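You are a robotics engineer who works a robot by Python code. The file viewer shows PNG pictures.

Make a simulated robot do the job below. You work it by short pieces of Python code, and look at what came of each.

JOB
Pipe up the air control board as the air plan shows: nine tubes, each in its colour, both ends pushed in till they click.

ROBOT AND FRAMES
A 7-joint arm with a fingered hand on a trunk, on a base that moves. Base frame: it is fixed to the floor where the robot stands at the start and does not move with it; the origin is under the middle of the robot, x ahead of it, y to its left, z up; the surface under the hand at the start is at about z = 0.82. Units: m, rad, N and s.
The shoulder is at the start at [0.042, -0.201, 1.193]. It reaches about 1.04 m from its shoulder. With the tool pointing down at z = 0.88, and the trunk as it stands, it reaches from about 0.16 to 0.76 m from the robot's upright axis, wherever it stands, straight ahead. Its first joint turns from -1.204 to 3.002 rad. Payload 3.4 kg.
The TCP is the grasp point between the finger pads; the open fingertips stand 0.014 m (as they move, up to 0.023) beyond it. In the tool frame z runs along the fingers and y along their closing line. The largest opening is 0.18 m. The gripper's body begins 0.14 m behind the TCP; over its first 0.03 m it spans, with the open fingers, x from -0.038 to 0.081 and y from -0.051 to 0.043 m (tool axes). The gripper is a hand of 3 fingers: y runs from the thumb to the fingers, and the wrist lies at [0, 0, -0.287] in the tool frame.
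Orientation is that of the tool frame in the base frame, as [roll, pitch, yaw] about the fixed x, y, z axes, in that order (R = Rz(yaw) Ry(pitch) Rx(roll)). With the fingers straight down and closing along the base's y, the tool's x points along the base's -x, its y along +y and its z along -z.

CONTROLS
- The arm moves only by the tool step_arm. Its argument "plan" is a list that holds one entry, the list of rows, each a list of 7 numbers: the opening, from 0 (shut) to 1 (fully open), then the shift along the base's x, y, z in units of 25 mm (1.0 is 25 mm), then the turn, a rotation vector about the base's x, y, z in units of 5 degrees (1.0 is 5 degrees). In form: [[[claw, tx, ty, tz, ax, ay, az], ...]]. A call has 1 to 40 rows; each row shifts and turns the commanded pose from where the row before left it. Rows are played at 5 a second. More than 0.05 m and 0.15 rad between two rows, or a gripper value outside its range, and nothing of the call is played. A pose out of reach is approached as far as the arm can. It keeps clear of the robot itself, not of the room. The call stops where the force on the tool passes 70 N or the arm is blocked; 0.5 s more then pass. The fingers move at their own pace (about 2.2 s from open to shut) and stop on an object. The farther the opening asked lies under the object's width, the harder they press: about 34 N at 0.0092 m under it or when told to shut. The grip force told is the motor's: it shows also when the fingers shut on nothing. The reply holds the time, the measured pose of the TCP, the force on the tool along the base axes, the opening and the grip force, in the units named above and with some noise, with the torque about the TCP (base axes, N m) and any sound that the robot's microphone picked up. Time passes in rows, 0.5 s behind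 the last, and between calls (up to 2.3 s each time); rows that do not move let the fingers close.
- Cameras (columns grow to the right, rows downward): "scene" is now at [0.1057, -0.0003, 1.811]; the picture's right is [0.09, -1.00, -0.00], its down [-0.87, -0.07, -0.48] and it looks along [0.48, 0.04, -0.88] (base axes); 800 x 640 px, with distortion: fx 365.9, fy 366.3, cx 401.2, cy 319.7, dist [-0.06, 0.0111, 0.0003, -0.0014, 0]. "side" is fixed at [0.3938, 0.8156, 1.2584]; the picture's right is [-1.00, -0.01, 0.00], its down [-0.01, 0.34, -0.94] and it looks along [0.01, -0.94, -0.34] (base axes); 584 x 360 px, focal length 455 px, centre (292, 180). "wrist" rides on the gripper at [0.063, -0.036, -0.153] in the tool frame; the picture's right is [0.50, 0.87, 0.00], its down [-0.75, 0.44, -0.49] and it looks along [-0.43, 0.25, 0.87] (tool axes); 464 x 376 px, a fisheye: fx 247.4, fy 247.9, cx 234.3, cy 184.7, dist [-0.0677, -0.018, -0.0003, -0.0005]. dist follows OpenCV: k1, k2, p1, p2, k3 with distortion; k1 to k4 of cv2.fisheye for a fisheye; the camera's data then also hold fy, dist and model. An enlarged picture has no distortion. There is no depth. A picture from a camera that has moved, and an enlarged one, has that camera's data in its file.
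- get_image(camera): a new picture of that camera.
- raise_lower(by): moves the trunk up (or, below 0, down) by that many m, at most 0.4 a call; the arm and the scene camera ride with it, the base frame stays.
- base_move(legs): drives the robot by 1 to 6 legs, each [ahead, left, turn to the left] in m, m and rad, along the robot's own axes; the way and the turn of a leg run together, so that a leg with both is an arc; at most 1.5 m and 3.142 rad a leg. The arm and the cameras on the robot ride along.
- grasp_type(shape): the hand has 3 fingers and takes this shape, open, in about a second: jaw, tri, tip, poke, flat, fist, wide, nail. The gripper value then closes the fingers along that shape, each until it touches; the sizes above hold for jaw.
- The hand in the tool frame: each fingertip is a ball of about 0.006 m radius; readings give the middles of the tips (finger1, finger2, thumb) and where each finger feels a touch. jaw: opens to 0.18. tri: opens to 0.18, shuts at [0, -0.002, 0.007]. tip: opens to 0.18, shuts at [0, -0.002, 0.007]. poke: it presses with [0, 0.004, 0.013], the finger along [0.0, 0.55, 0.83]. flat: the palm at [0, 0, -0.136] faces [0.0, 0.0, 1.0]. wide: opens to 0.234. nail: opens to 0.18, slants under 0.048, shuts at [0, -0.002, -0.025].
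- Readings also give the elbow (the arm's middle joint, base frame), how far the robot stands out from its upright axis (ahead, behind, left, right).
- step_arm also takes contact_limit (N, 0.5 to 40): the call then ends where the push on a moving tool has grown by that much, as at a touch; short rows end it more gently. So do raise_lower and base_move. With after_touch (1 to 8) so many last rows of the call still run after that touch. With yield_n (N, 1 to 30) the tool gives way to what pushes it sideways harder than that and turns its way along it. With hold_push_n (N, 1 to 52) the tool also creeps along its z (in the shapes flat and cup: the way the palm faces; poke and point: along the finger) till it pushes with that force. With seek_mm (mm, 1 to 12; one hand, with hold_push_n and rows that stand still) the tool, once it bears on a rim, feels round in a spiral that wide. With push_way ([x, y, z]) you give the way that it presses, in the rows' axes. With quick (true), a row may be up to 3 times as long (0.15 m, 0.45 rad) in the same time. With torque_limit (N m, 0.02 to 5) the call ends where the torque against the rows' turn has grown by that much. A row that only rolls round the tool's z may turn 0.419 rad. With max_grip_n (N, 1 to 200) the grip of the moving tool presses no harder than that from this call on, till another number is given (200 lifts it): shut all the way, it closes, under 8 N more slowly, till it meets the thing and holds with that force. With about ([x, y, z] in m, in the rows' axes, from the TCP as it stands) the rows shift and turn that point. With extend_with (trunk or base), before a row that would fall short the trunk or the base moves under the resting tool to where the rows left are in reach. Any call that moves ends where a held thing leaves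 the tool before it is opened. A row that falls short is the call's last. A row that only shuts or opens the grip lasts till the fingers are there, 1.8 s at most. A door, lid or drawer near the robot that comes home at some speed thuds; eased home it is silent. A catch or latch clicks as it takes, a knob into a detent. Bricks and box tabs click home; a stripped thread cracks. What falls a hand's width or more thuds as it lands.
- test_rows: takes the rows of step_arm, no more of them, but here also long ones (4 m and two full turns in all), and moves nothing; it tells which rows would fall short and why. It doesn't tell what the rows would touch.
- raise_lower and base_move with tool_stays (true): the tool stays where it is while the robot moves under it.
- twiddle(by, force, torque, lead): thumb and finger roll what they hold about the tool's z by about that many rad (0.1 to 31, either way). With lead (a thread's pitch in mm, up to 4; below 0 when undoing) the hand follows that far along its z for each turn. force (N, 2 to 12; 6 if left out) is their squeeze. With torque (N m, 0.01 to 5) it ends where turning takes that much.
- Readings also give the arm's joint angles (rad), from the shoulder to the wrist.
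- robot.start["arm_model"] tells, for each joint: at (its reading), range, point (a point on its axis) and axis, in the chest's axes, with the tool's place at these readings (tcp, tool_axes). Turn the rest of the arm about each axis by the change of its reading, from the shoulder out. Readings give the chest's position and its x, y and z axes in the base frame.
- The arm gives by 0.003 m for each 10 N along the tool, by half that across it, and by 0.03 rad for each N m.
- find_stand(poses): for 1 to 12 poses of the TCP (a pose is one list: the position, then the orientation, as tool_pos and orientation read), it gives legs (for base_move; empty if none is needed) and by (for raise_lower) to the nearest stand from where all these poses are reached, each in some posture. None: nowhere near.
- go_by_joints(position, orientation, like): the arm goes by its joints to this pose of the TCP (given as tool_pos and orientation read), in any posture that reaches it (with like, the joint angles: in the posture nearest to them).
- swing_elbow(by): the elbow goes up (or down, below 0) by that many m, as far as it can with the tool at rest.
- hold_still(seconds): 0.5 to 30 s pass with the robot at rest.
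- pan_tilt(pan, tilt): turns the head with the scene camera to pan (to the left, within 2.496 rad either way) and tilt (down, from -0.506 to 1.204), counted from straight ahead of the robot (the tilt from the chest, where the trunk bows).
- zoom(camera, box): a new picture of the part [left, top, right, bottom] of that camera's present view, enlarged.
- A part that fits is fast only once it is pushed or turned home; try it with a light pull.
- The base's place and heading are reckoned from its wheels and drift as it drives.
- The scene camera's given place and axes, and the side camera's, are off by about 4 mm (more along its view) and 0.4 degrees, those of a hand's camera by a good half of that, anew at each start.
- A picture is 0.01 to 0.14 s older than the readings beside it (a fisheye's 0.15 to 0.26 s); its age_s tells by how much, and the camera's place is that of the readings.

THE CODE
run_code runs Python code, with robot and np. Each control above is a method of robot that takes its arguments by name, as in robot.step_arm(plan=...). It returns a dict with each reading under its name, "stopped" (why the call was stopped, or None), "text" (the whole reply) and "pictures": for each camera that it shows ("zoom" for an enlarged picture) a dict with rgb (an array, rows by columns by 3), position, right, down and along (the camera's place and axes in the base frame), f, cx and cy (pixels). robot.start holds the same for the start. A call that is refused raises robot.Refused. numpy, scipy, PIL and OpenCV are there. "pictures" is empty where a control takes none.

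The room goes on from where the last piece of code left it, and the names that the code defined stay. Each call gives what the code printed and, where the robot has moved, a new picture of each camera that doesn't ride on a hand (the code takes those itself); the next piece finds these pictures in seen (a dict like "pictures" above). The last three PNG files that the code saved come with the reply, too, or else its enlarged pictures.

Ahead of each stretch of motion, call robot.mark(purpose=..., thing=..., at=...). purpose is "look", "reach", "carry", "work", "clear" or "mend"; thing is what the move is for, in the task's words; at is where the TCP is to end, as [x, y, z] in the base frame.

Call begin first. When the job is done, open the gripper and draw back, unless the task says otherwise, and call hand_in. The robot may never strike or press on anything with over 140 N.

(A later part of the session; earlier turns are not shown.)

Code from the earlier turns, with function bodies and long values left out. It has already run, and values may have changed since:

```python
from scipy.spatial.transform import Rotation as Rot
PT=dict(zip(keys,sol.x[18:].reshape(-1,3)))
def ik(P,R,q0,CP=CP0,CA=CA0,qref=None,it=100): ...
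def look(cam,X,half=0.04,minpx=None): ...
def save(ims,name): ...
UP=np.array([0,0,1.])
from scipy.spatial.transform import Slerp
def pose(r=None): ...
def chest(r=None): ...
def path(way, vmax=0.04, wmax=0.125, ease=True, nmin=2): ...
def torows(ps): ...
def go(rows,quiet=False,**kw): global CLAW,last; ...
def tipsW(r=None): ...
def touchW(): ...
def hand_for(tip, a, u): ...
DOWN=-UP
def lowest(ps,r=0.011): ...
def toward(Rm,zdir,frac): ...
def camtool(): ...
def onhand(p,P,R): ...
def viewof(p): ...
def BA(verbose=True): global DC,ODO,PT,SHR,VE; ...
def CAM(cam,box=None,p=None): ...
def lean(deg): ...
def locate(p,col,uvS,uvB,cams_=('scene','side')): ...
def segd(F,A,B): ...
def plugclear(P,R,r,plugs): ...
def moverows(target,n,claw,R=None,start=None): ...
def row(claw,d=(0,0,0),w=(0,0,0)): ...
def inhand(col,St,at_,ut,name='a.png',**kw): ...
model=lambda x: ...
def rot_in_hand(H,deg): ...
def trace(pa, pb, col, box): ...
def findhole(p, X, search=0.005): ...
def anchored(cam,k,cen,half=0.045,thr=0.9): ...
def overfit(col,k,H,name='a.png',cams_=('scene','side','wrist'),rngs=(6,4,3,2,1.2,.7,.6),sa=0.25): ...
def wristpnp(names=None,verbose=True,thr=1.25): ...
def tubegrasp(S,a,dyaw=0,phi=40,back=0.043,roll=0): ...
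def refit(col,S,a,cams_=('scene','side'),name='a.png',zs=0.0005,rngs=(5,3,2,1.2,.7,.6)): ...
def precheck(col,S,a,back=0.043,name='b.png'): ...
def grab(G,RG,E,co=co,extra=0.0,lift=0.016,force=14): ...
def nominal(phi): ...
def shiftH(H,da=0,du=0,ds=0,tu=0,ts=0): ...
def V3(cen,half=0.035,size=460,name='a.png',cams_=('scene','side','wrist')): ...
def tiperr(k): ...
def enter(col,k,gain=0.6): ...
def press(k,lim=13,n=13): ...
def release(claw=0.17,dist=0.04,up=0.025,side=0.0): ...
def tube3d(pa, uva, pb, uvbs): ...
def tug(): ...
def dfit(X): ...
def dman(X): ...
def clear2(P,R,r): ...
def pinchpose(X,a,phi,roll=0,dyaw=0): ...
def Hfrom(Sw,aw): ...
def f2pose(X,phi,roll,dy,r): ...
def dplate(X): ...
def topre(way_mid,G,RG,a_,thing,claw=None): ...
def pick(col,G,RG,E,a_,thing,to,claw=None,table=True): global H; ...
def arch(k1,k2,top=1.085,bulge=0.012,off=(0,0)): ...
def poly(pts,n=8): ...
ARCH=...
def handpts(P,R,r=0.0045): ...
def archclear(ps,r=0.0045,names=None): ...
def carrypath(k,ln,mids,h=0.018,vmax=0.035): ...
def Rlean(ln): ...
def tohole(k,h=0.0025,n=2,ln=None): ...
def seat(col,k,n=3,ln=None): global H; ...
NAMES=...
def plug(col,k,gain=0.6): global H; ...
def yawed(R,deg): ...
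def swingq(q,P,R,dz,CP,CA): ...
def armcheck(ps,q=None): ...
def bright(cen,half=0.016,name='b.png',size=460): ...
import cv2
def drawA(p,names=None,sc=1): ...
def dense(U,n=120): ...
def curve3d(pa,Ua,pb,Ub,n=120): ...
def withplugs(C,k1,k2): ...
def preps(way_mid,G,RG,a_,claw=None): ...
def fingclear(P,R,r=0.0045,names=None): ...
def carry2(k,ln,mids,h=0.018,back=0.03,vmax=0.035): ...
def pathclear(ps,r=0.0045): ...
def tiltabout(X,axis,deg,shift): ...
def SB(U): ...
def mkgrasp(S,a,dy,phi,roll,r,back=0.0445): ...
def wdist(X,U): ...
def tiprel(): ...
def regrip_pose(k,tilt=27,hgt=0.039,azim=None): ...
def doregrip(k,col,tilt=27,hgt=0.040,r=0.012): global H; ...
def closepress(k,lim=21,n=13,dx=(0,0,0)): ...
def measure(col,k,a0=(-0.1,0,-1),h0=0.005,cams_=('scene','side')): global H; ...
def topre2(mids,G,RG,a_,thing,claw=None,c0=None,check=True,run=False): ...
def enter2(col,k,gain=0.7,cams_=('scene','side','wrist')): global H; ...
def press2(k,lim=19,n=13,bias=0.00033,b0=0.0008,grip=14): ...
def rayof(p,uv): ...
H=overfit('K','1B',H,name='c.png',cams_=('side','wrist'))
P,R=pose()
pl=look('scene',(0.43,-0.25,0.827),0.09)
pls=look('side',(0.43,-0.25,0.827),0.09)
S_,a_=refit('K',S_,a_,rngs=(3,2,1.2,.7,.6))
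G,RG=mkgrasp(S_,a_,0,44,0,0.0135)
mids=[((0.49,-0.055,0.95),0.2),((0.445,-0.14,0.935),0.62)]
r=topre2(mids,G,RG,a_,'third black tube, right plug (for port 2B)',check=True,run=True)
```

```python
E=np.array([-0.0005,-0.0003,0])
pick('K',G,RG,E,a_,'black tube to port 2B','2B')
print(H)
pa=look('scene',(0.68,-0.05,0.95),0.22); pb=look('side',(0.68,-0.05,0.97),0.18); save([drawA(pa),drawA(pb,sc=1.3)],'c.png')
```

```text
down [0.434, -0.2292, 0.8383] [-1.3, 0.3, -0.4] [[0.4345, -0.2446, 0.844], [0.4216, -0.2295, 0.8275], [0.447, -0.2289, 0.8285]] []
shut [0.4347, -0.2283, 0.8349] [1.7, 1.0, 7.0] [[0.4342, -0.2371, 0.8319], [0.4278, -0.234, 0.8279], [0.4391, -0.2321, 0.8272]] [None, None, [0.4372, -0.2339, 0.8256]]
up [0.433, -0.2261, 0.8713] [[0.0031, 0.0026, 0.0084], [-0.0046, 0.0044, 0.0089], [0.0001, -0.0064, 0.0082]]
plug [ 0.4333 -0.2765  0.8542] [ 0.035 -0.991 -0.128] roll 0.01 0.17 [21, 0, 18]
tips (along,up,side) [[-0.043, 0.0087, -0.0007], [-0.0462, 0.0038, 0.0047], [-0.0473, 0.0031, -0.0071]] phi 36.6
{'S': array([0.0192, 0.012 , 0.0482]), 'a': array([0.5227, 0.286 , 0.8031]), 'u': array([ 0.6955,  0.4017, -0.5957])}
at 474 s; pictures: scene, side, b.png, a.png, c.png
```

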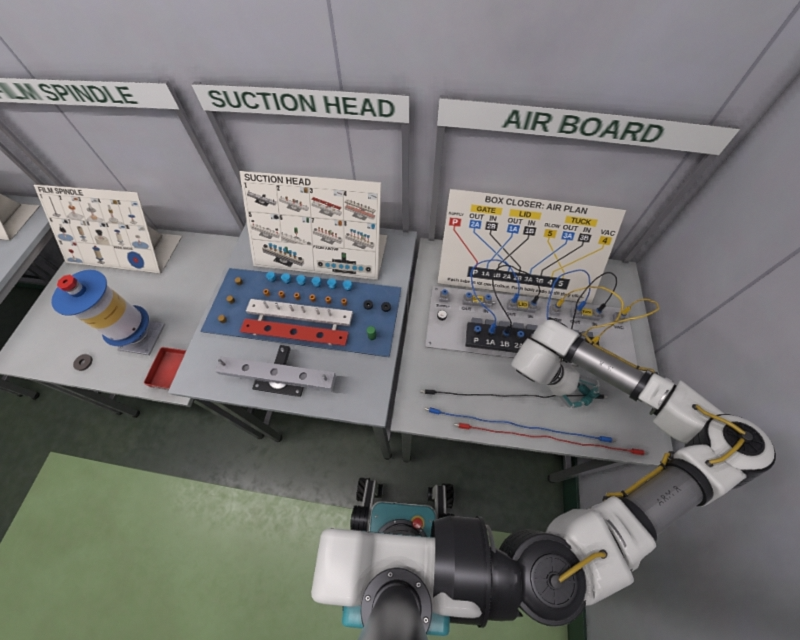

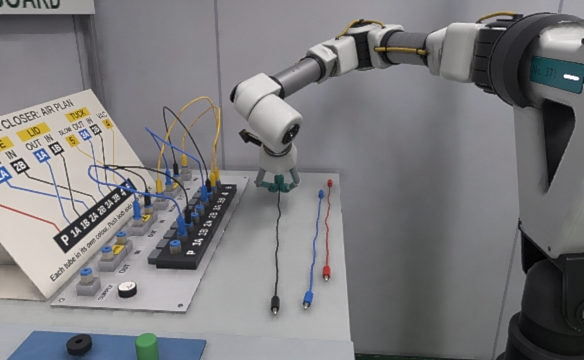

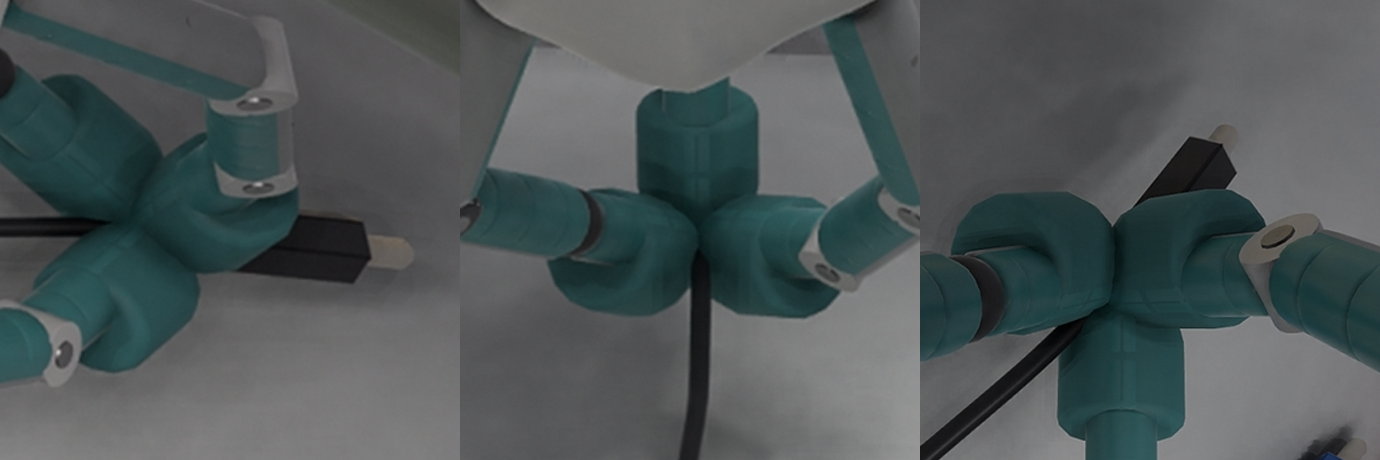

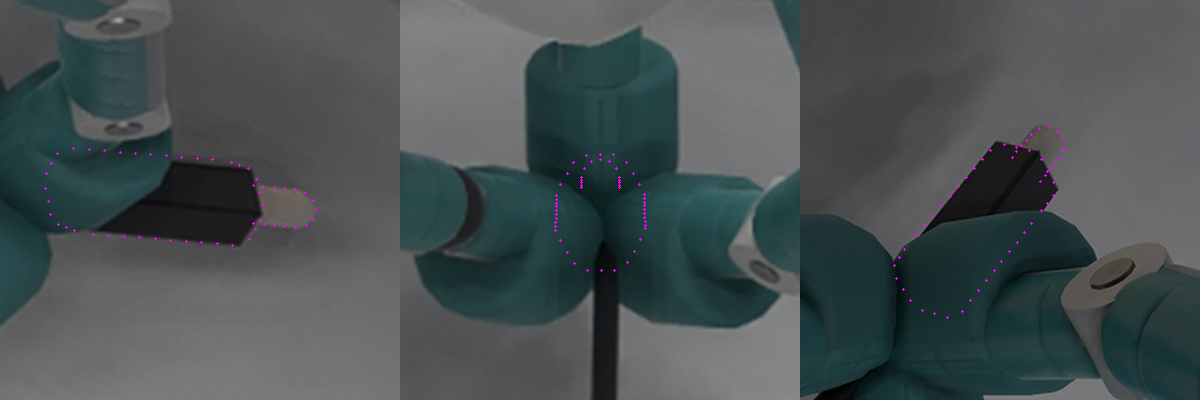

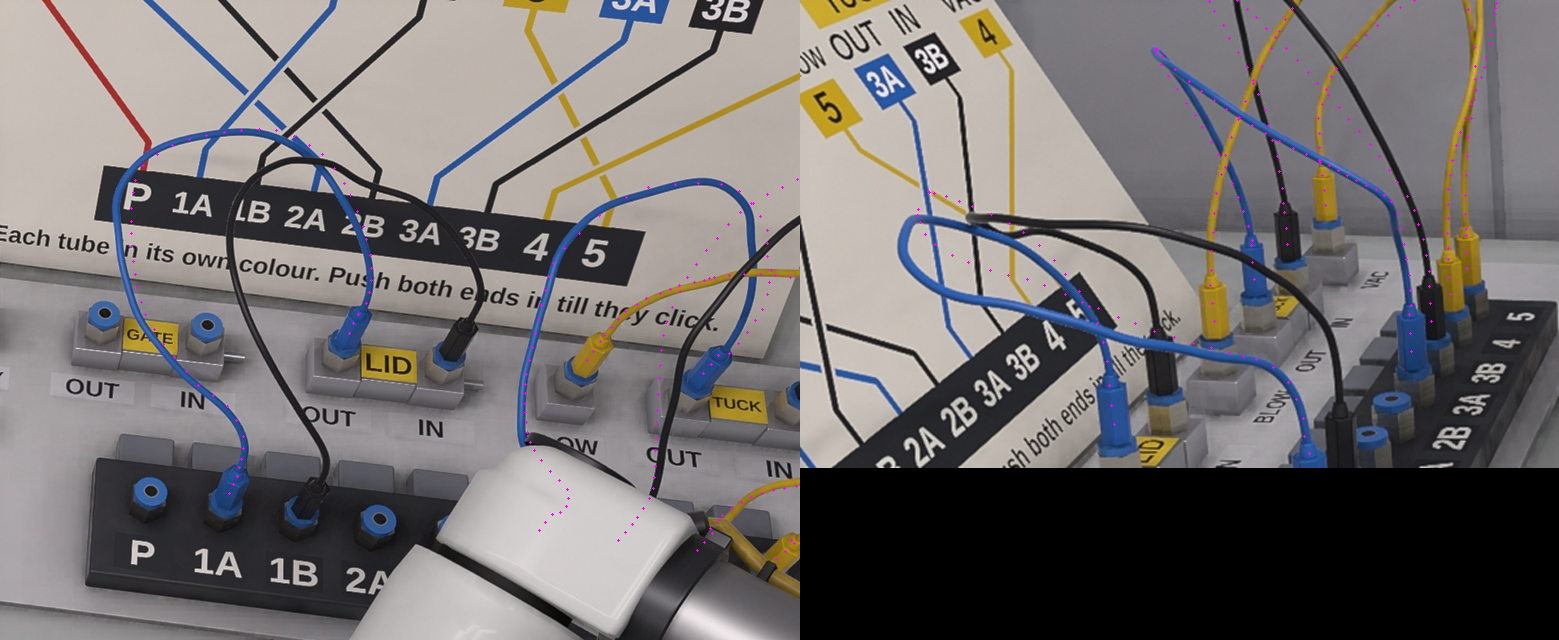

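```python
Ea=np.array([(236,467),(243,435),(215,400),(165,360),(132,295),(118,220),(128,175),(170,143),(240,131),(300,145),(340,190),(365,250),(368,285),(360,308)])
Eb=SB([(1307,440),(1297,395),(1265,363),(1200,350),(1100,328),(1020,308),(950,297),(915,277),(903,248),(915,220),(960,222),(1020,245),(1070,285),(1100,330),(1111,370)])
Ec=curve3d(pa,Ea,pb,Eb); ARCH['e']=withplugs(Ec,'1A','LO'); print(Ec[::5].round(3))
Da=np.array([(318,480),(323,450),(290,395),(255,335),(233,265),(236,205),(262,172),(300,160),(350,170),(410,192),(450,220),(478,275),(478,300),(468,320)])
Db=SB([(1341,405),(1335,350),(1305,300),(1250,260),(1170,235),(1080,224),(1010,218),(972,217),(1000,227),(1050,233),(1110,252),(1145,285),(1158,330)])
Dc=curve3d(pa,Da,pb,Db); ARCH['d']=withplugs(Dc,'1B','LI'); print(Dc[::5].round(3))
for ln in (-15,0,15,30):
    for h in (0.018,-0.013):
        Ph,Rh=hand_for(PT['2B']+UP*h,DOWN,lean(ln))
        print(ln,h,fingclear(Ph,Rh))
```

```text
res mm [0.6 1.3 1.8] len 0.403
[[ 0.609  0.027  0.907]
 [ 0.624  0.044  0.947]
 [ 0.644  0.081  0.969]
 [ 0.674  0.097  0.984]
 [ 0.708  0.103  0.994]
 [ 0.742  0.085  1.008]
 [ 0.76   0.037  1.004]
 [ 0.754 -0.008  0.988]
 [ 0.732 -0.035  0.956]
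 [ 0.718 -0.048  0.911]]
res mm [0.4 1.2 1.9] len 0.407
[[ 0.605 -0.017  0.904]
 [ 0.609 -0.006  0.948]
 [ 0.627  0.026  0.985]
 [ 0.655  0.043  1.001]
 [ 0.688  0.046  1.006]
 [ 0.73   0.031  1.004]
 [ 0.754 -0.016  0.987]
 [ 0.753 -0.063  0.967]
 [ 0.732 -0.099  0.945]
 [ 0.716 -0.109  0.907]]
-15 0.018 {'a': [13, 12, -5, 96, 147]}
-15 -0.013 {'a': [31, 32, -1, 75, 132], 'K1': [72, 77, 28, 93, 122]}
0 0.018 {'a': [14, 13, -4, 96, 147]}
0 -0.013 {'a': [33, 33, 2, 76, 133]}
15 0.018 {'a': [16, 14, 0, 97, 149]}
15 -0.013 {'a': [35, 34, 8, 77, 135]}
30 0.018 {'a': [17, 15, 3, 97, 150]}
30 -0.013 {'a': [37, 34, 14, 78, 137]}
at 474 s; pictures: none, as the robot has not moved
```

```python
ps=carry2('2B',3,[((0.445,-0.205,0.93),0.3),((0.495,-0.135,0.965),0.82)],back=0.035)
pathclear(ps); archclear(ps); q=armcheck(ps)
r=go(torows(ps)+[row(0)]*2)
H=overfit('K','2B',H,rngs=(12,8,5,3,2,1.2,0.7,0.6)); print(tiprel())
pa=look('scene',(0.6,-0.03,0.93),0.24); pb=look('side',(0.6,-0.08,0.96),0.18); save([pa['rgb'],cv2.resize(pb['rgb'],None,fx=1.3,fy=1.3)],'b.png')
```

```text
19 [ 0.579 -0.099  0.956] [ 0.59  -0.099  0.891] {'a': [18, 15, 8, 109, 159]}
20 [ 0.591 -0.101  0.951] [ 0.601 -0.101  0.886] {'a': [14, 14, -3, 97, 148]}
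21 {('a', 'fing'): (-0.003, 20)}
{} q [ 1.69  1.36 -1.6   2.01 -2.01  1.14  1.92] q6max 1.92 elbow [ 0.153 -0.321  1.203]
time_s: 478.0 | tool_pos: [0.5913, -0.1022, 0.9507] | orientation: [-2.807, 0.556, -2.643] | ft_force: [0.3, 0.1, -0.2] | mean force: [0.55, -0.34, -0.1] | ft_torque: [0.01, 0.0, -0.02] | gripper_width: 0.0002 | finger_force: 6.0 | fingertips: [[0.0032, 0.0024, 0.0087], [-0.0041, 0.0043, 0.0088], [0.0001, -0.0064, 0.0082]] | joint angles: [1.642, 1.36, -1.545, 2.014, -2.018, 1.138, 1.915] | elbow: [0.1518, -0.3159, 1.2015] | joints allow a turn about the tool's z of: [1.047, -4.887]
scene hole shift mm [ 0.3 -0. ] score 1.85
side hole shift mm [0.1 0.1] score 1.34
wrist hole shift mm [ 0.3 -2.3] score 1.82
tip-hole mm [-2.2  3.9 20. ] axis [-0.009  0.066 -0.998] fit 0.08 [10, 31, 13] [-0.002  0.002  0.001  0.018  0.056  0.041]
[[-40.7   6.1  -1.6]
 [-43.6   1.8   3.8]
 [-45.6   0.8  -7.5]]
at 478 s; pictures: scene, side, a.png, b.png
```

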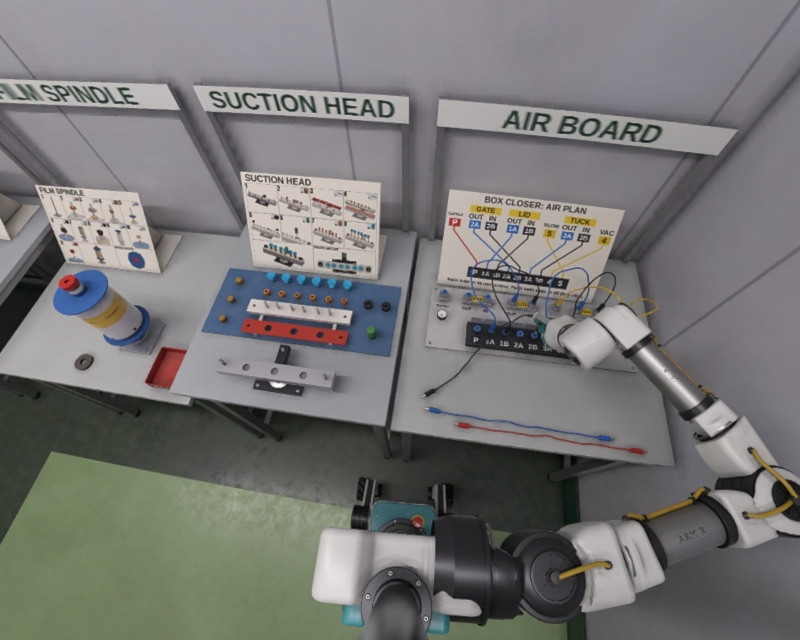

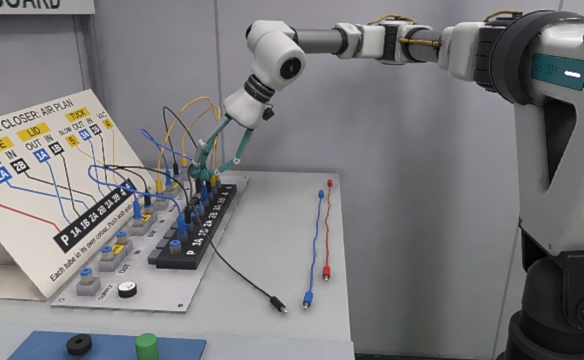

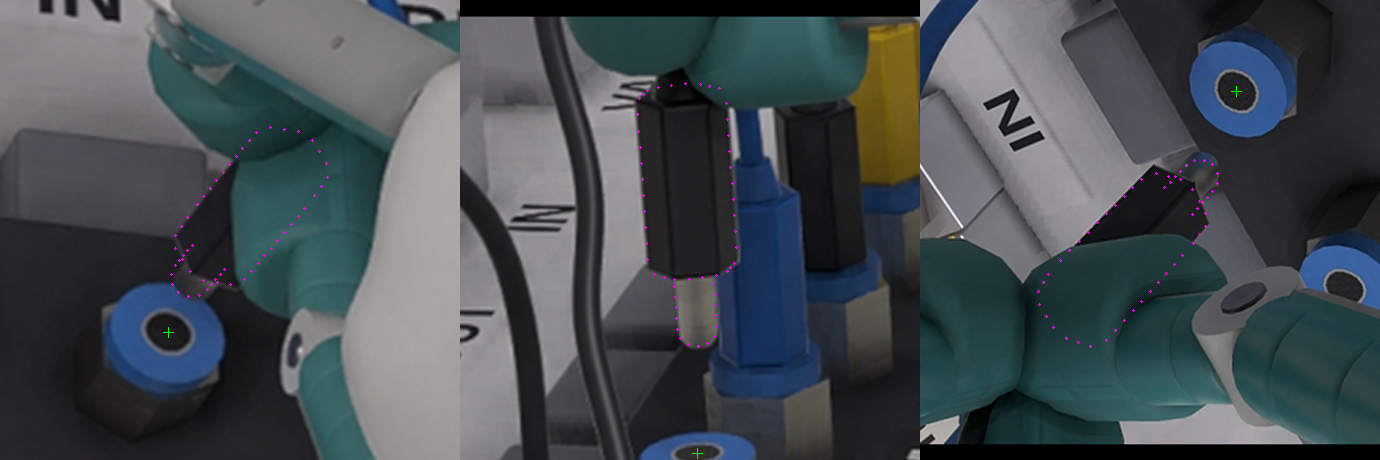

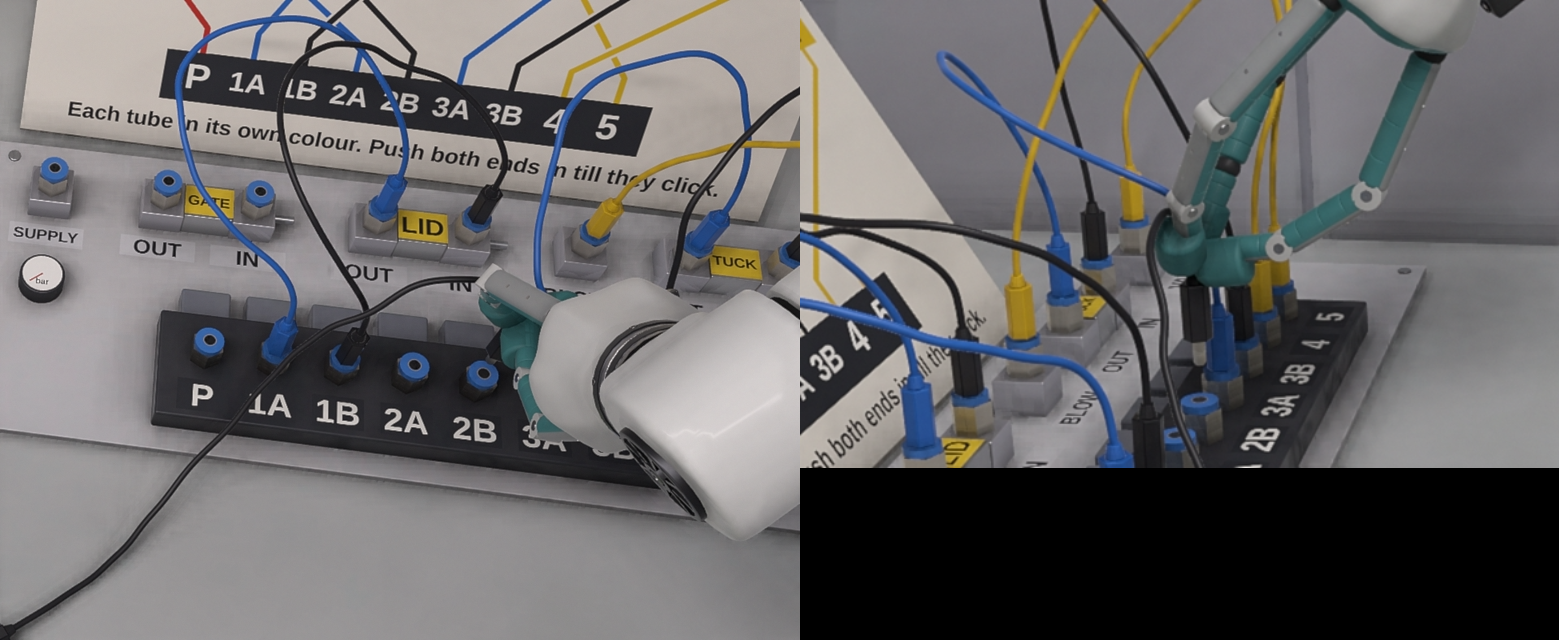

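```python
def seat2(col,k,ln=None,cams_=('scene','side','wrist'),n=3):
    global H
    robot.mark(purpose='work',thing={'B':'blue','Y':'yellow','K':'black','R':'red'}[col]+' plug into '+NAMES.get(k,'port '+k),at=list(map(float,PT[k]+UP*0.045)))
    r=tohole(k,0.0035,n,ln); print(r['tool_pos'],r['stopped'])
    H=overfit(col,k,H,name='a.png',cams_=cams_); print(tiprel())
    e=tiperr(k); P,R=pose(); tilt=np.degrees(np.arccos(-(R@H['a'])[2]))
    if np.hypot(e[0],e[1])>0.002 or tilt>4 or e[2]<0.0015: bright(PT[k]+UP*0.008); print('check'); return False
    e0=e[2]; z0=P[2]; enter2(col,k,0.7,cams_)
    if z0-pose()[0][2]-e0<0.005: print('not in'); return False
    return press2(k,n=12)
ok=seat2('K','2B')
```

```text
[0.5938, -0.1009, 0.9361] None
scene hole shift mm [-0.3  0.3] score 1.29
side hole shift mm [0.1 0. ] score 1.43
wrist hole shift mm [-0.7 -1.5] score 1.24
tip-hole mm [-1.  -0.8  4.6] axis [ 0.004 -0.04  -0.999] fit 0.09 [6, 29, 11] [ 0.001  0.002 -0.    -0.014 -0.033  0.868]
[[-41.4   4.   -1.8]
 [-44.5  -0.3   3.5]
 [-46.1  -1.3  -7.8]]
time_s: 482.2 | tool_pos: [0.5928, -0.1004, 0.9245] | orientation: [-2.732, 0.524, -2.605] | ft_force: [-0.3, 0.8, 0.8] | ft_torque: [-0.03, -0.04, 0.02] | gripper_width: 0.0002 | finger_force: 11.8 | fingertips: [[0.0027, 0.0018, 0.0082], [-0.0041, 0.0043, 0.0088], [0.0001, -0.0051, 0.0082]] | joint angles: [1.597, 1.318, -1.56, 2.037, -2.14, 1.168, 1.983] | elbow: [0.1647, -0.3142, 1.1988] | joints allow a turn about the tool's z of: [1.047, -5.061] | stopped in row 10: the force on the tool changed by as much as was asked; the commanded pose now lies on the row's line, as far along as the tool got
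depth 7.014118033053962
scene hole shift mm [-0.8 -0. ] score 1.0
side hole shift mm [0.  0.3] score 1.06
wrist hole shift mm [-0.1 -1.4] score 0.83
tip-hole mm [  0.6  -2.  -11.1] axis [ 0.035 -0.049 -0.998] fit 0.12 [4, 22, 11] [ 0.004 -0.001 -0.001 -0.03  -0.005 -0.058]
[[-46.5   4.6  -1.2]
 [-48.7   0.5   4.4]
 [-49.8  -0.1  -5.8]]
time_s: 485.1 | tool_pos: [0.5907, -0.0986, 0.9109] | orientation: [-2.723, 0.538, -2.6] | ft_force: [0.4, -0.2, 15.5] | ft_torque: [-0.05, -0.17, 0.0] | gripper_width: 0.0002 | finger_force: 14.1 | fingertips: [[-0.0001, 0.0014, 0.0057], [-0.0054, 0.0013, 0.0082], [-0.0002, -0.0066, 0.008]] | joint angles: [1.56, 1.318, -1.567, 2.046, -2.189, 1.134, 2.016] | elbow: [0.1667, -0.3143, 1.1916] | joints allow a turn about the tool's z of: [1.047, -5.061] | heard: snap
snap True
tug [0.5888, -0.0993, 0.9195] [-0.2, -0.7, -0.8] None
at 487 s; pictures: scene, side, a.png, c.png, b.png
```

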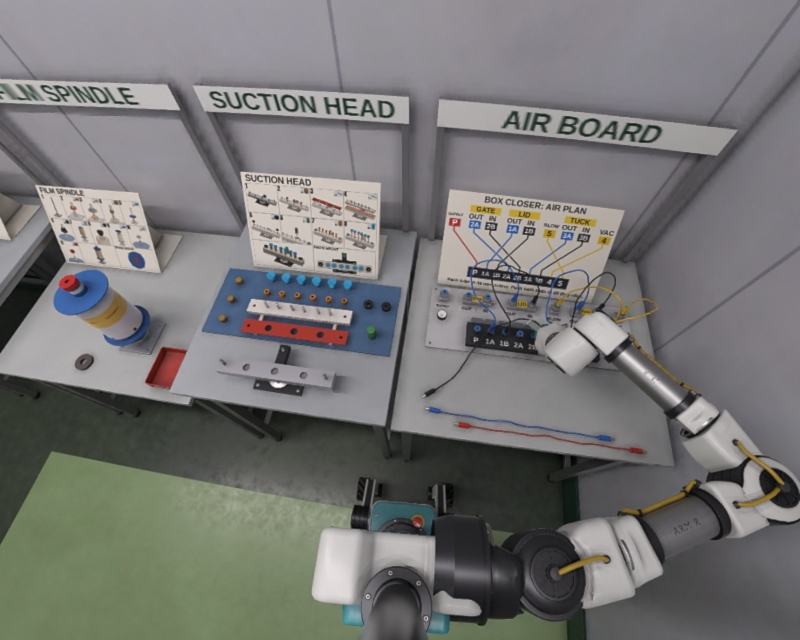

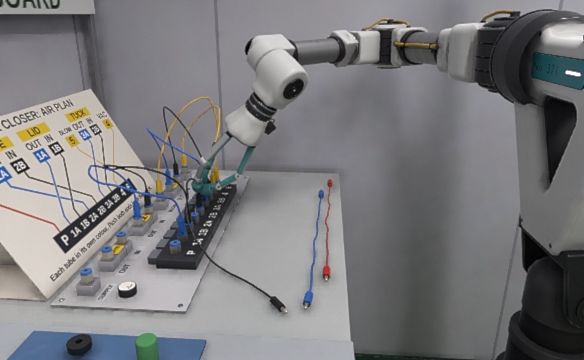

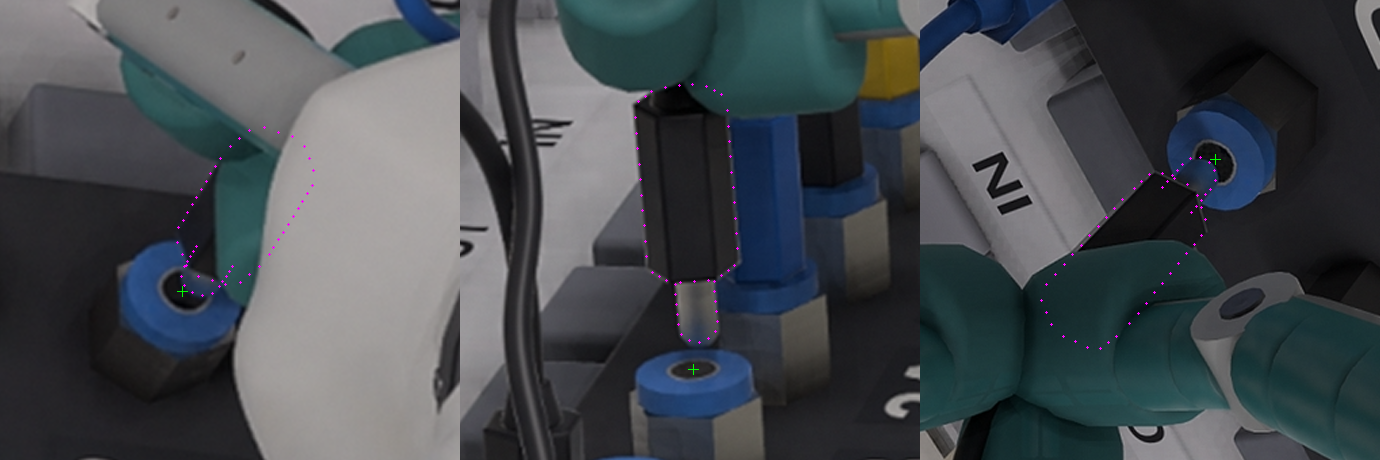

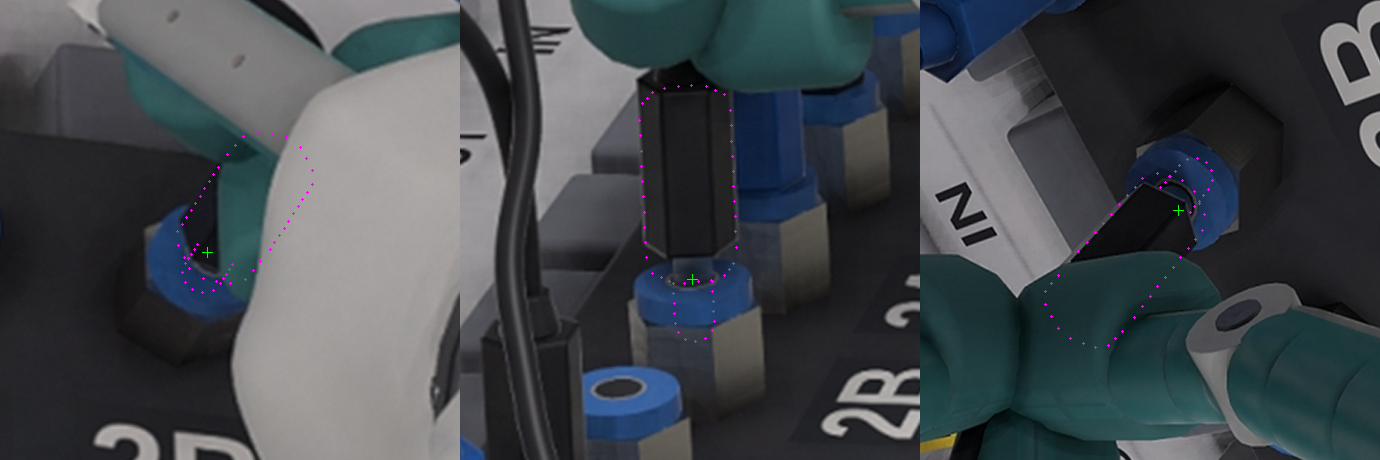

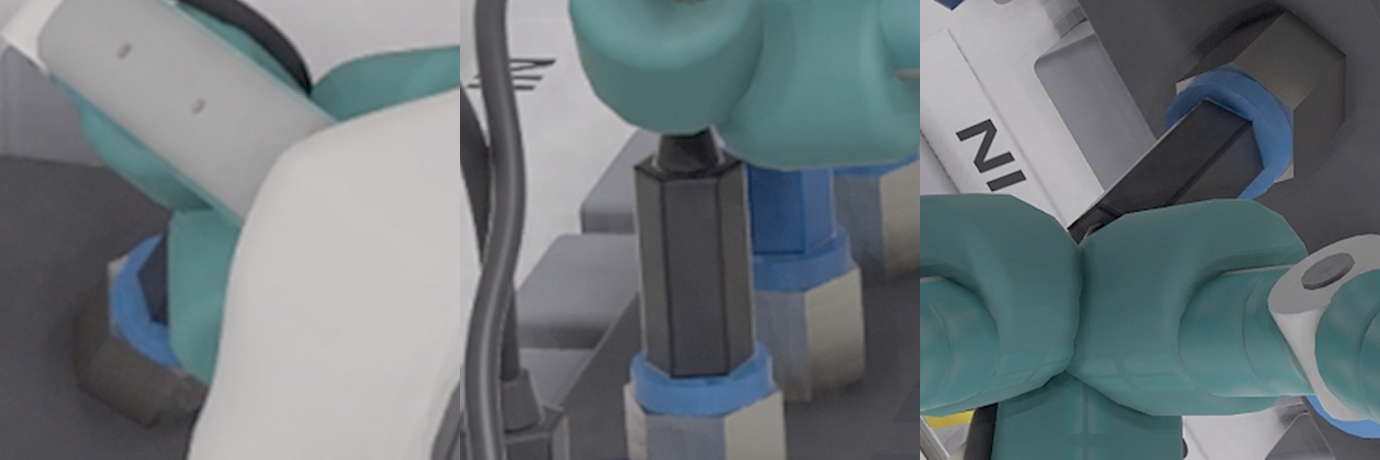

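```python
r=release(claw=0.14,dist=0.04,up=0.03)
pl=look('scene',(0.45,0.18,0.827),0.09); pls=look('side',(0.45,0.18,0.827),0.09)
save([pl['rgb'],pls['rgb']],'b.png')
pa=look('scene',(0.62,0.02,0.93),0.24); pb=look('side',(0.64,0.0,0.94),0.18); save([drawA(pa),drawA(pb,sc=1.3)],'c.png')
```

```text
released [0.5452, -0.0957, 0.9485] [-0.2, 0.6, 0.1] None False
at 490 s; pictures: scene, side, b.png, c.png
```

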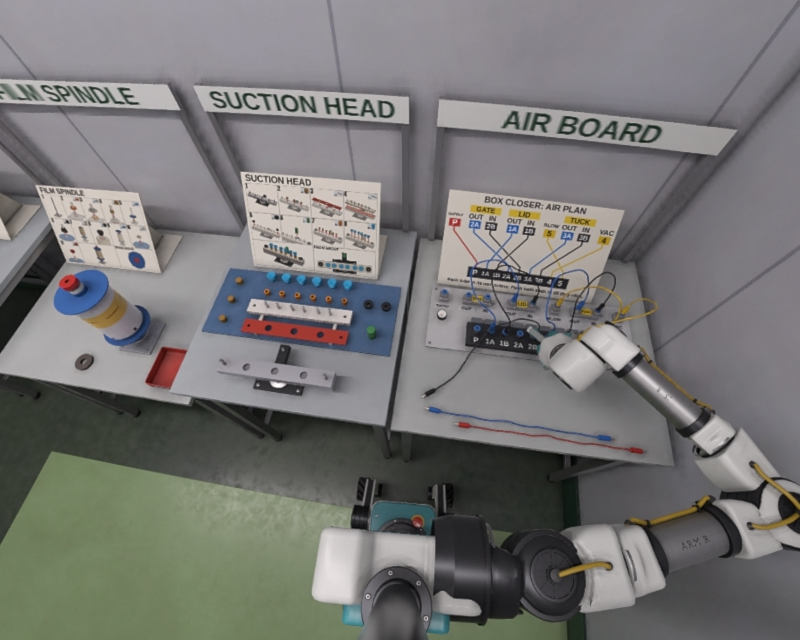

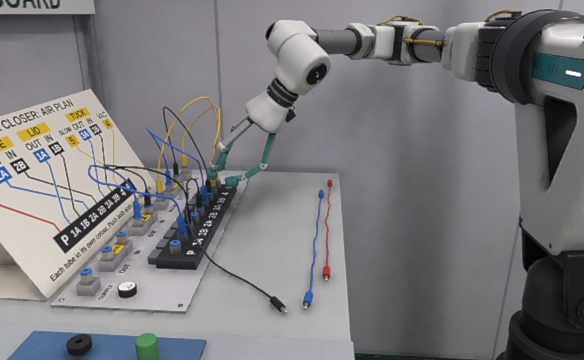

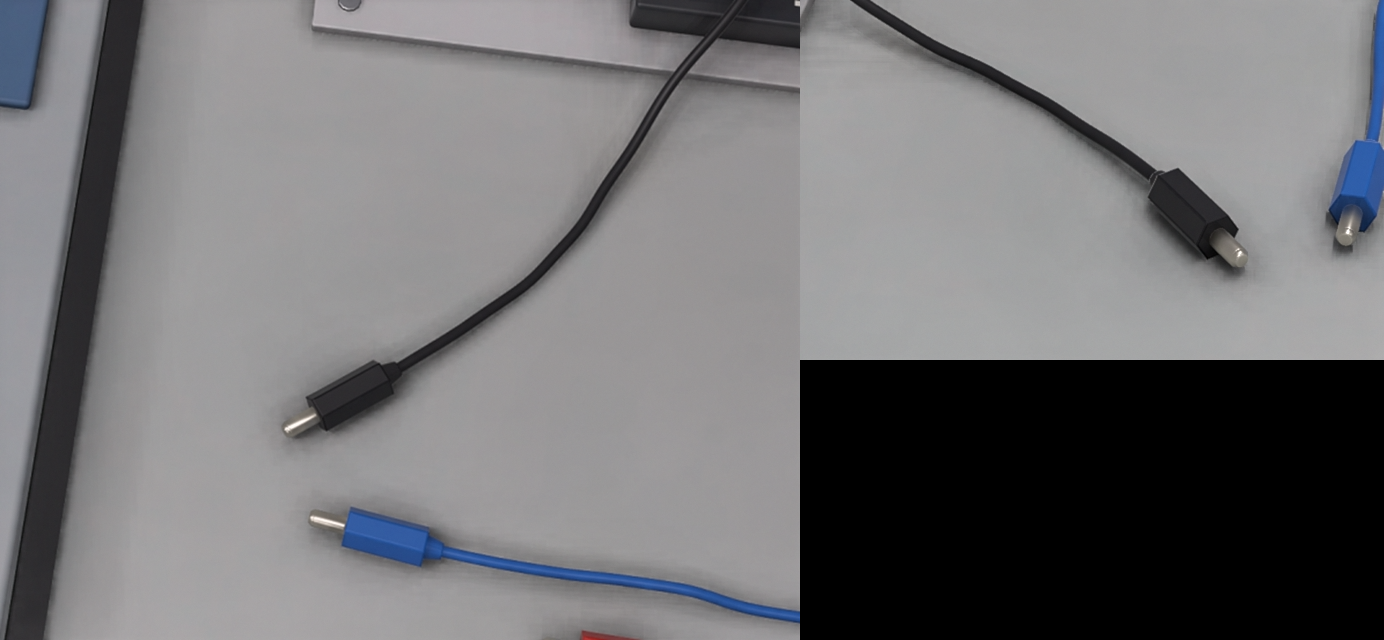

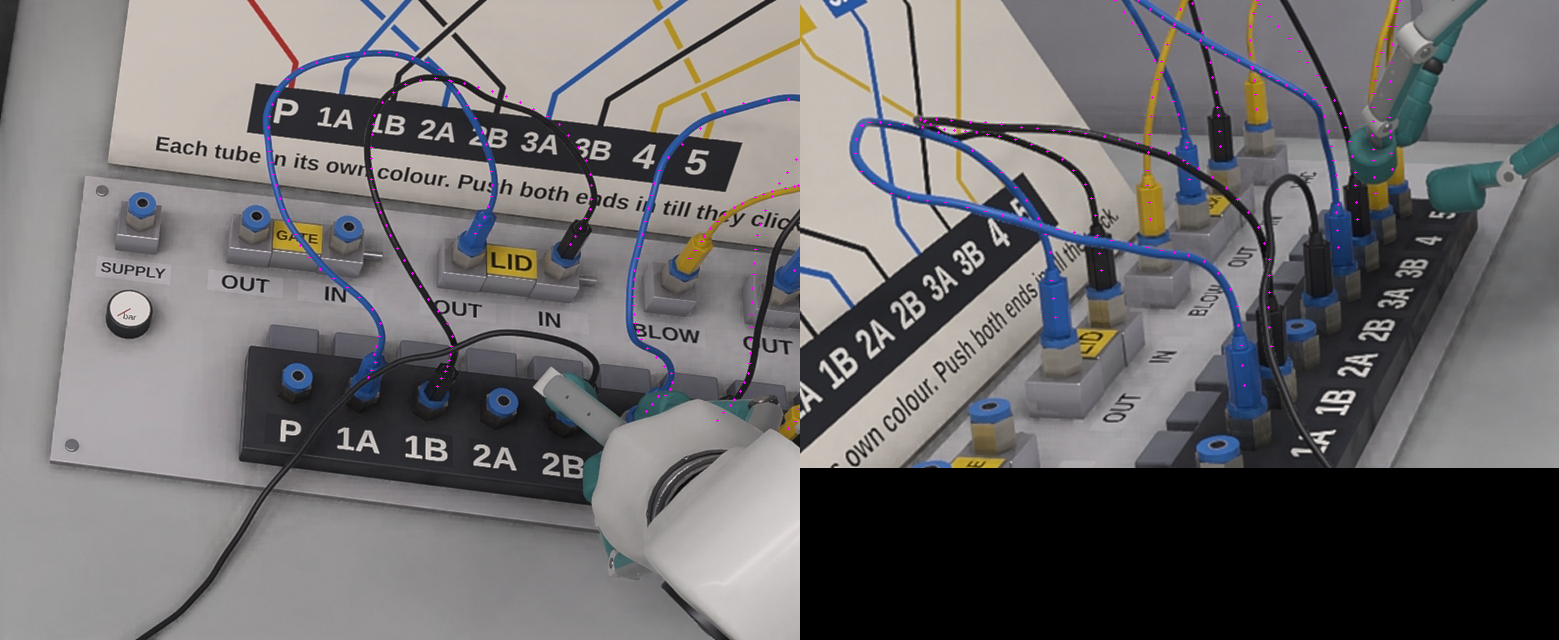

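```python
S_,a_,ims=locate(pl,'K',(284,433),(399,367))
S_,a_=refit('K',S_,a_,rngs=(3,2,1.2,.7,.6))
G,RG=mkgrasp(S_,a_,0,45,0,0.0135); print(G,clear2(G,RG,0.0135).min(),fingclear(G,RG,0.0135))
mids=[((0.495,-0.04,0.96),0.22),((0.455,0.08,0.94),0.68)]
ps=topre2(mids,G,RG,a_,''); qg=armcheck(ps+[(G,RG,0)])
Hs=dict(H); H=nominal(40)
CP,CA=chest()
for k in ('GI','GO','SUP'):
    for ln in (-20,0,20,40,60,80):
        Ph,Rh=hand_for(PT[k]-UP*0.013,DOWN,lean(ln))
        ps=path([(G,RG,0),(np.array([0.55,0.15,1.05]),Slerp([0,1],Rot.from_matrix([RG,Rh]))(0.7).as_matrix(),0),(Ph+UP*0.05,Rh,0),(Ph,Rh,0)])
        q=qg.copy()
        for p in ps: o=ik(p[0],p[1],q,CP,CA); q=np.array(o[0])
        print(k,ln,np.round(q,2),np.round(o[1:3],4) if len(o)>2 else o[1],fingclear(Ph,Rh))
H=Hs
```

```text
[ 0.4123  0.2077  0.8266  2.1581 -0.0041  0.2546] 0.05 [29, 23]
plug [0.4122 0.2078 0.827  2.1567 0.0015 0.1288] 0.07 [30, 23]
[0.438  0.1689 0.8369] 0.0653 {}
16 {('a', 'fing'): (0.035, 0)}
{('a', 'fore'): (0.023, 15), ('d', 'fore'): (0.029, 15)} q [ 1.25  0.9  -1.52  1.55 -1.    1.33  2.5 ] q6max 1.53 elbow [ 0.284 -0.234  1.105]
{('a', 'fore'): (0.019, 16), ('d', 'fore'): (0.02, 16)} q [ 1.23  0.89 -1.53  1.54 -1.01  1.31  2.48] q6max 1.53 elbow [ 0.284 -0.232  1.099]
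GI -20 [ 1.49  0.99 -1.5   1.63 -1.94  0.88  1.5 ] True {'e': [23, 19, 20, 48, 105], 'a': [92, 133, 79, 62, 14], 'd': [3, 2, 35, 6, 68]}
GI 0 [ 1.62  0.88 -1.64  1.7  -2.18  1.09  2.1 ] True {'e': [-3, 12, 36, 32, 78], 'd': [13, 19, 36, -4, 44]}
GI 20 [ 1.72  0.7  -1.77  1.63 -2.21  1.31  2.52] True {'e': [2, 5, 49, 18, 63], 'd': [40, 37, 16, 4, 39]}
GI 40 [ 1.77  0.51 -1.86  1.44 -2.12  1.47  2.81] True {'e': [15, 0, 48, 8, 53], 'd': [63, 46, 1, 19, 53]}
GI 60 [ 2.04  0.1  -2.57  1.11 -1.4   1.23  3.  ] False {'e': [28, -2, 33, 3, 51], 'd': [83, 50, 0, 37, 74]}
GI 80 [ 1.86 -0.01 -2.57  0.65 -1.25  1.5   3.  ] False {'e': [37, 11, 20, 4, 54], 'd': [90, 47, 12, 48, 94]}
GO -20 [ 1.51  0.88 -1.52  1.64 -2.03  0.93  1.65] True {'e': [-3, 20, 41, 22, 62], 'd': [24, 51, 3, -3, 24]}
GO 0 [ 1.64  0.75 -1.66  1.67 -2.21  1.15  2.2 ] True {'e': [21, 31, 42, 19, 53], 'd': [61, 76, -2, 23, 28]}
GO 20 [ 1.73  0.56 -1.78  1.57 -2.2   1.35  2.59] True {'e': [47, 40, 25, 27, 57], 'd': [93, 96, 11, 50, 59]}
GO 40 [ 1.77  0.37 -1.86  1.35 -2.09  1.5   2.86] True {'e': [69, 43, 11, 37, 72], 'd': [107, 98, 25, 74, 95]}
GO 60 [ 2.   -0.02 -2.57  1.   -1.33  1.27  3.  ] False {'e': [82, 45, -4, 47, 91]}
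GO 80 [ 1.8  -0.14 -2.57  0.5  -1.23  1.56  3.  ] False {'e': [83, 46, 8, 55, 106]}
SUP -20 [ 1.54  0.72 -1.54  1.61 -2.1   0.99  1.8 ] True {'e': [46, 80, -1, 28, 30], 'd': [88, 118, 58, 51, 12]}
SUP 0 [ 1.65  0.57 -1.67  1.61 -2.22  1.2   2.3 ] True {'e': [82, 101, 7, 53, 51]}
SUP 20 [ 1.73  0.38 -1.78  1.47 -2.17  1.39  2.65] True {'e': [104, 102, 22, 79, 87]}
SUP 40 [ 1.75  0.19 -1.85  1.21 -2.05  1.53  2.88] True {}
SUP 60 [ 1.95 -0.17 -2.57  0.84 -1.26  1.34  3.  ] True {}
SUP 80 [ 1.61 -0.35 -2.57  0.03 -1.26  1.69  2.85] False {}
at 490 s; pictures: a.png
```

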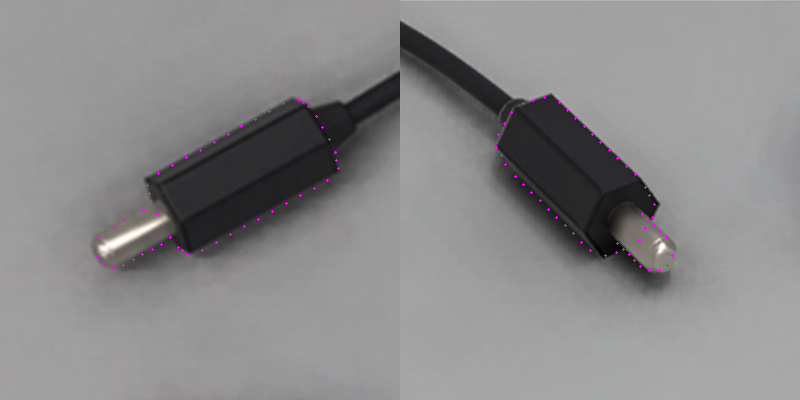

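```python
r=topre2(mids,G,RG,a_,'third black tube, left plug (for GATE IN)',check=False,run=True)
if r: S2,a2=precheck('K',S_,a_); print(S2-S_, tipsW())
```

```text
time_s: 493.3 | tool_pos: [0.441, 0.168, 0.8518] | orientation: [2.683, -0.664, 2.837] | ft_force: [0.5, 0.1, 0.0] | mean force: [0.46, 0.06, 0.1] | ft_torque: [-0.01, -0.02, 0.01] | gripper_width: 0.0154 | finger_force: 0.0 | fingertips: [[0.0122, 0.0068, 0.0069], [-0.013, 0.0065, 0.0066], [-0.0002, -0.0142, 0.007]] | joint angles: [1.267, 0.911, -1.506, 1.581, -1.002, 1.34, 2.532] | elbow: [0.286, -0.2327, 1.1001] | joints allow a turn about the tool's z of: [0.524, -5.585]
PRE [0.4391 0.1672 0.8529]
plug [0.4114 0.2059 0.8274 2.1028 0.0024 0.1977] 0.2 [18]
[-0.0008 -0.0019  0.0004] [[0.4327 0.1802 0.8568]
 [0.4516 0.1738 0.8414]
 [0.4309 0.1611 0.8418]]
at 493 s; pictures: scene, side, c.png, b.png
```

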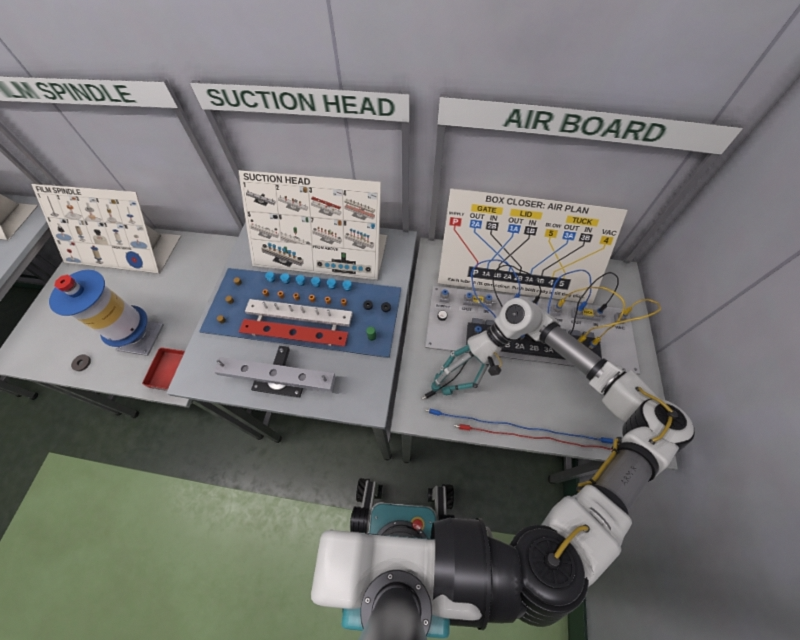

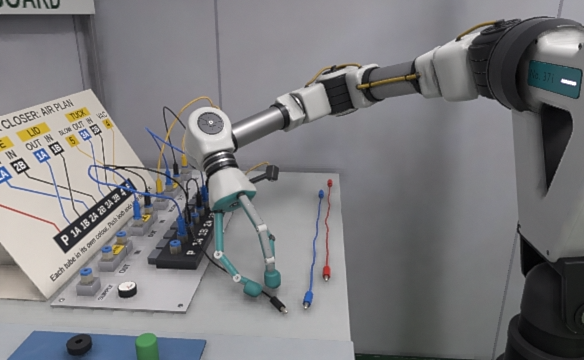

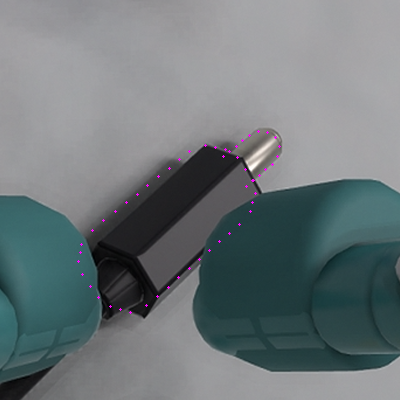

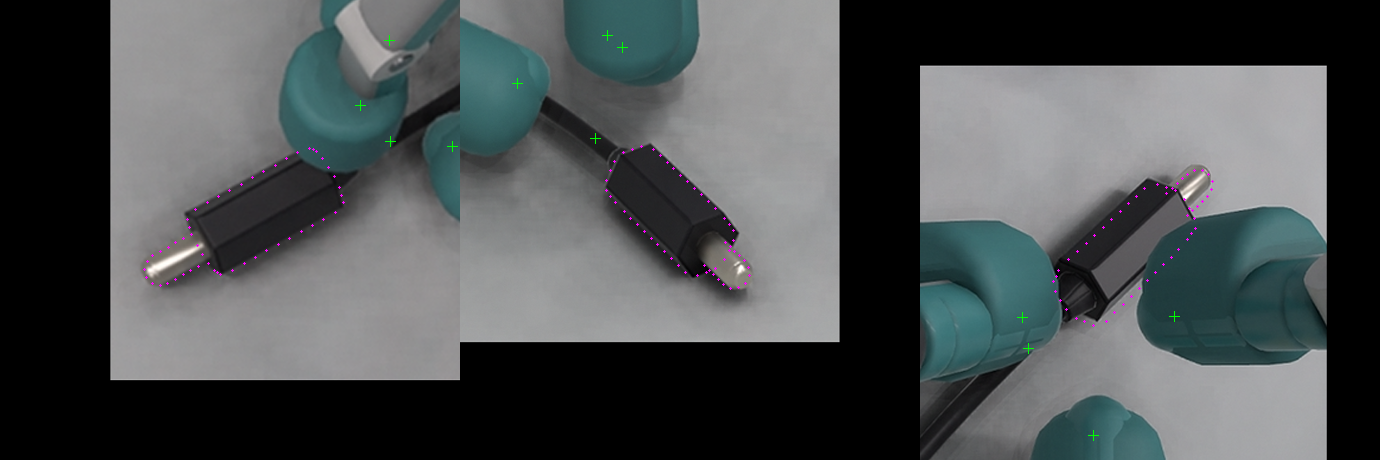

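```python
E=np.array([0.001,0.001,0])
pick('K',G,RG,E,a_,'black tube to GATE IN','GI')
print(H)
def carry3(k,ln,mids,h=0.018,vmax=0.033):
    P,R=pose(); Ph,Rh=hand_for(PT[k]+UP*h,DOWN,lean(ln))
    Rm=Slerp([0,1],Rot.from_matrix([R,Rh]))
    way=[(P,R,0)]+[(np.array(X),(Rm(f).as_matrix() if np.isscalar(f) else f),0) for X,f in mids]+[(Ph,Rh,0)]
    return path(way,vmax=vmax,wmax=0.13)
ps=carry3('GI',32,[((0.475,0.165,0.97),0.35),((0.57,0.175,1.06),0.85),((0.665,0.175,1.03),1.0),((0.695,0.135,0.968),1.0),((0.708,0.075,0.957),1.0)])
pathclear(ps); archclear(ps); q=armcheck(ps); print(robot.test_rows(plan=[torows(ps)])['text'][:80])
```

```text
down [0.4349, 0.1676, 0.8375] [0.0, 0.4, 2.6] [[0.4266, 0.1798, 0.8425], [0.4441, 0.1742, 0.8284], [0.4249, 0.1607, 0.8274]] [None, None, [0.4245, 0.1639, 0.8196]]
shut [0.4363, 0.1681, 0.8343] [-1.7, -1.5, 6.5] [[0.4308, 0.1783, 0.8327], [0.4393, 0.176, 0.8274], [0.4313, 0.1699, 0.8266]] [None, None, [0.4315, 0.1738, 0.8254]]
up [0.437, 0.1646, 0.8719] [[0.0024, 0.0043, 0.0102], [-0.0047, 0.0052, 0.0084], [-0.0002, -0.0036, 0.0075]]
plug [0.4112 0.2061 0.8518] [-0.544  0.766 -0.343] roll 0.02 0.09 [29, 33, 8]
tips (along,up,side) [[-0.0418, 0.0017, -0.0002], [-0.0459, -0.0028, 0.004], [-0.0467, -0.0028, -0.0059]] phi 25.2
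{'S': array([0.017 , 0.0115, 0.0487]), 'a': array([0.3835, 0.1851, 0.9048]), 'u': array([ 0.7869,  0.4473, -0.4251])}
16 [0.699 0.122 0.964] [0.702 0.124 0.898] {'e': [35, 29, -5, 88, 123]}
17 [0.705 0.091 0.959] [0.708 0.093 0.893] {'e': [23, 11, 23, 71, 111], 'd': [67, 63, 7, 77, 100]}
18 [0.712 0.061 0.955] [0.715 0.062 0.889] {'e': [0, -4, 54, 62, 104], 'd': [53, 45, 8, 56, 83]}
19 [0.718 0.039 0.952] [0.722 0.041 0.887] {'e': [2, -3, 47, 61, 103], 'd': [36, 32, 29, 44, 73]}
20 [0.722 0.029 0.951] [0.725 0.031 0.886] {'e': [10, -2, 38, 62, 104], 'd': [26, 26, 34, 41, 71]}
21 {('e', 'fing'): (-0.005, 16), ('d', 'fing'): (0.007, 17)}
{('a', 'fore'): (0.032, 0), ('d', 'fore'): (0.043, 0)} q [ 1.8   0.64 -1.71  1.35 -1.86  1.43  2.42] q6max 1.71 elbow [ 0.366 -0.157  1.241]
every row is in reach
fingertips at the last pose, as now bent (base frame): [[0
at 498 s; pictures: scene, side, b.png, a.png
```

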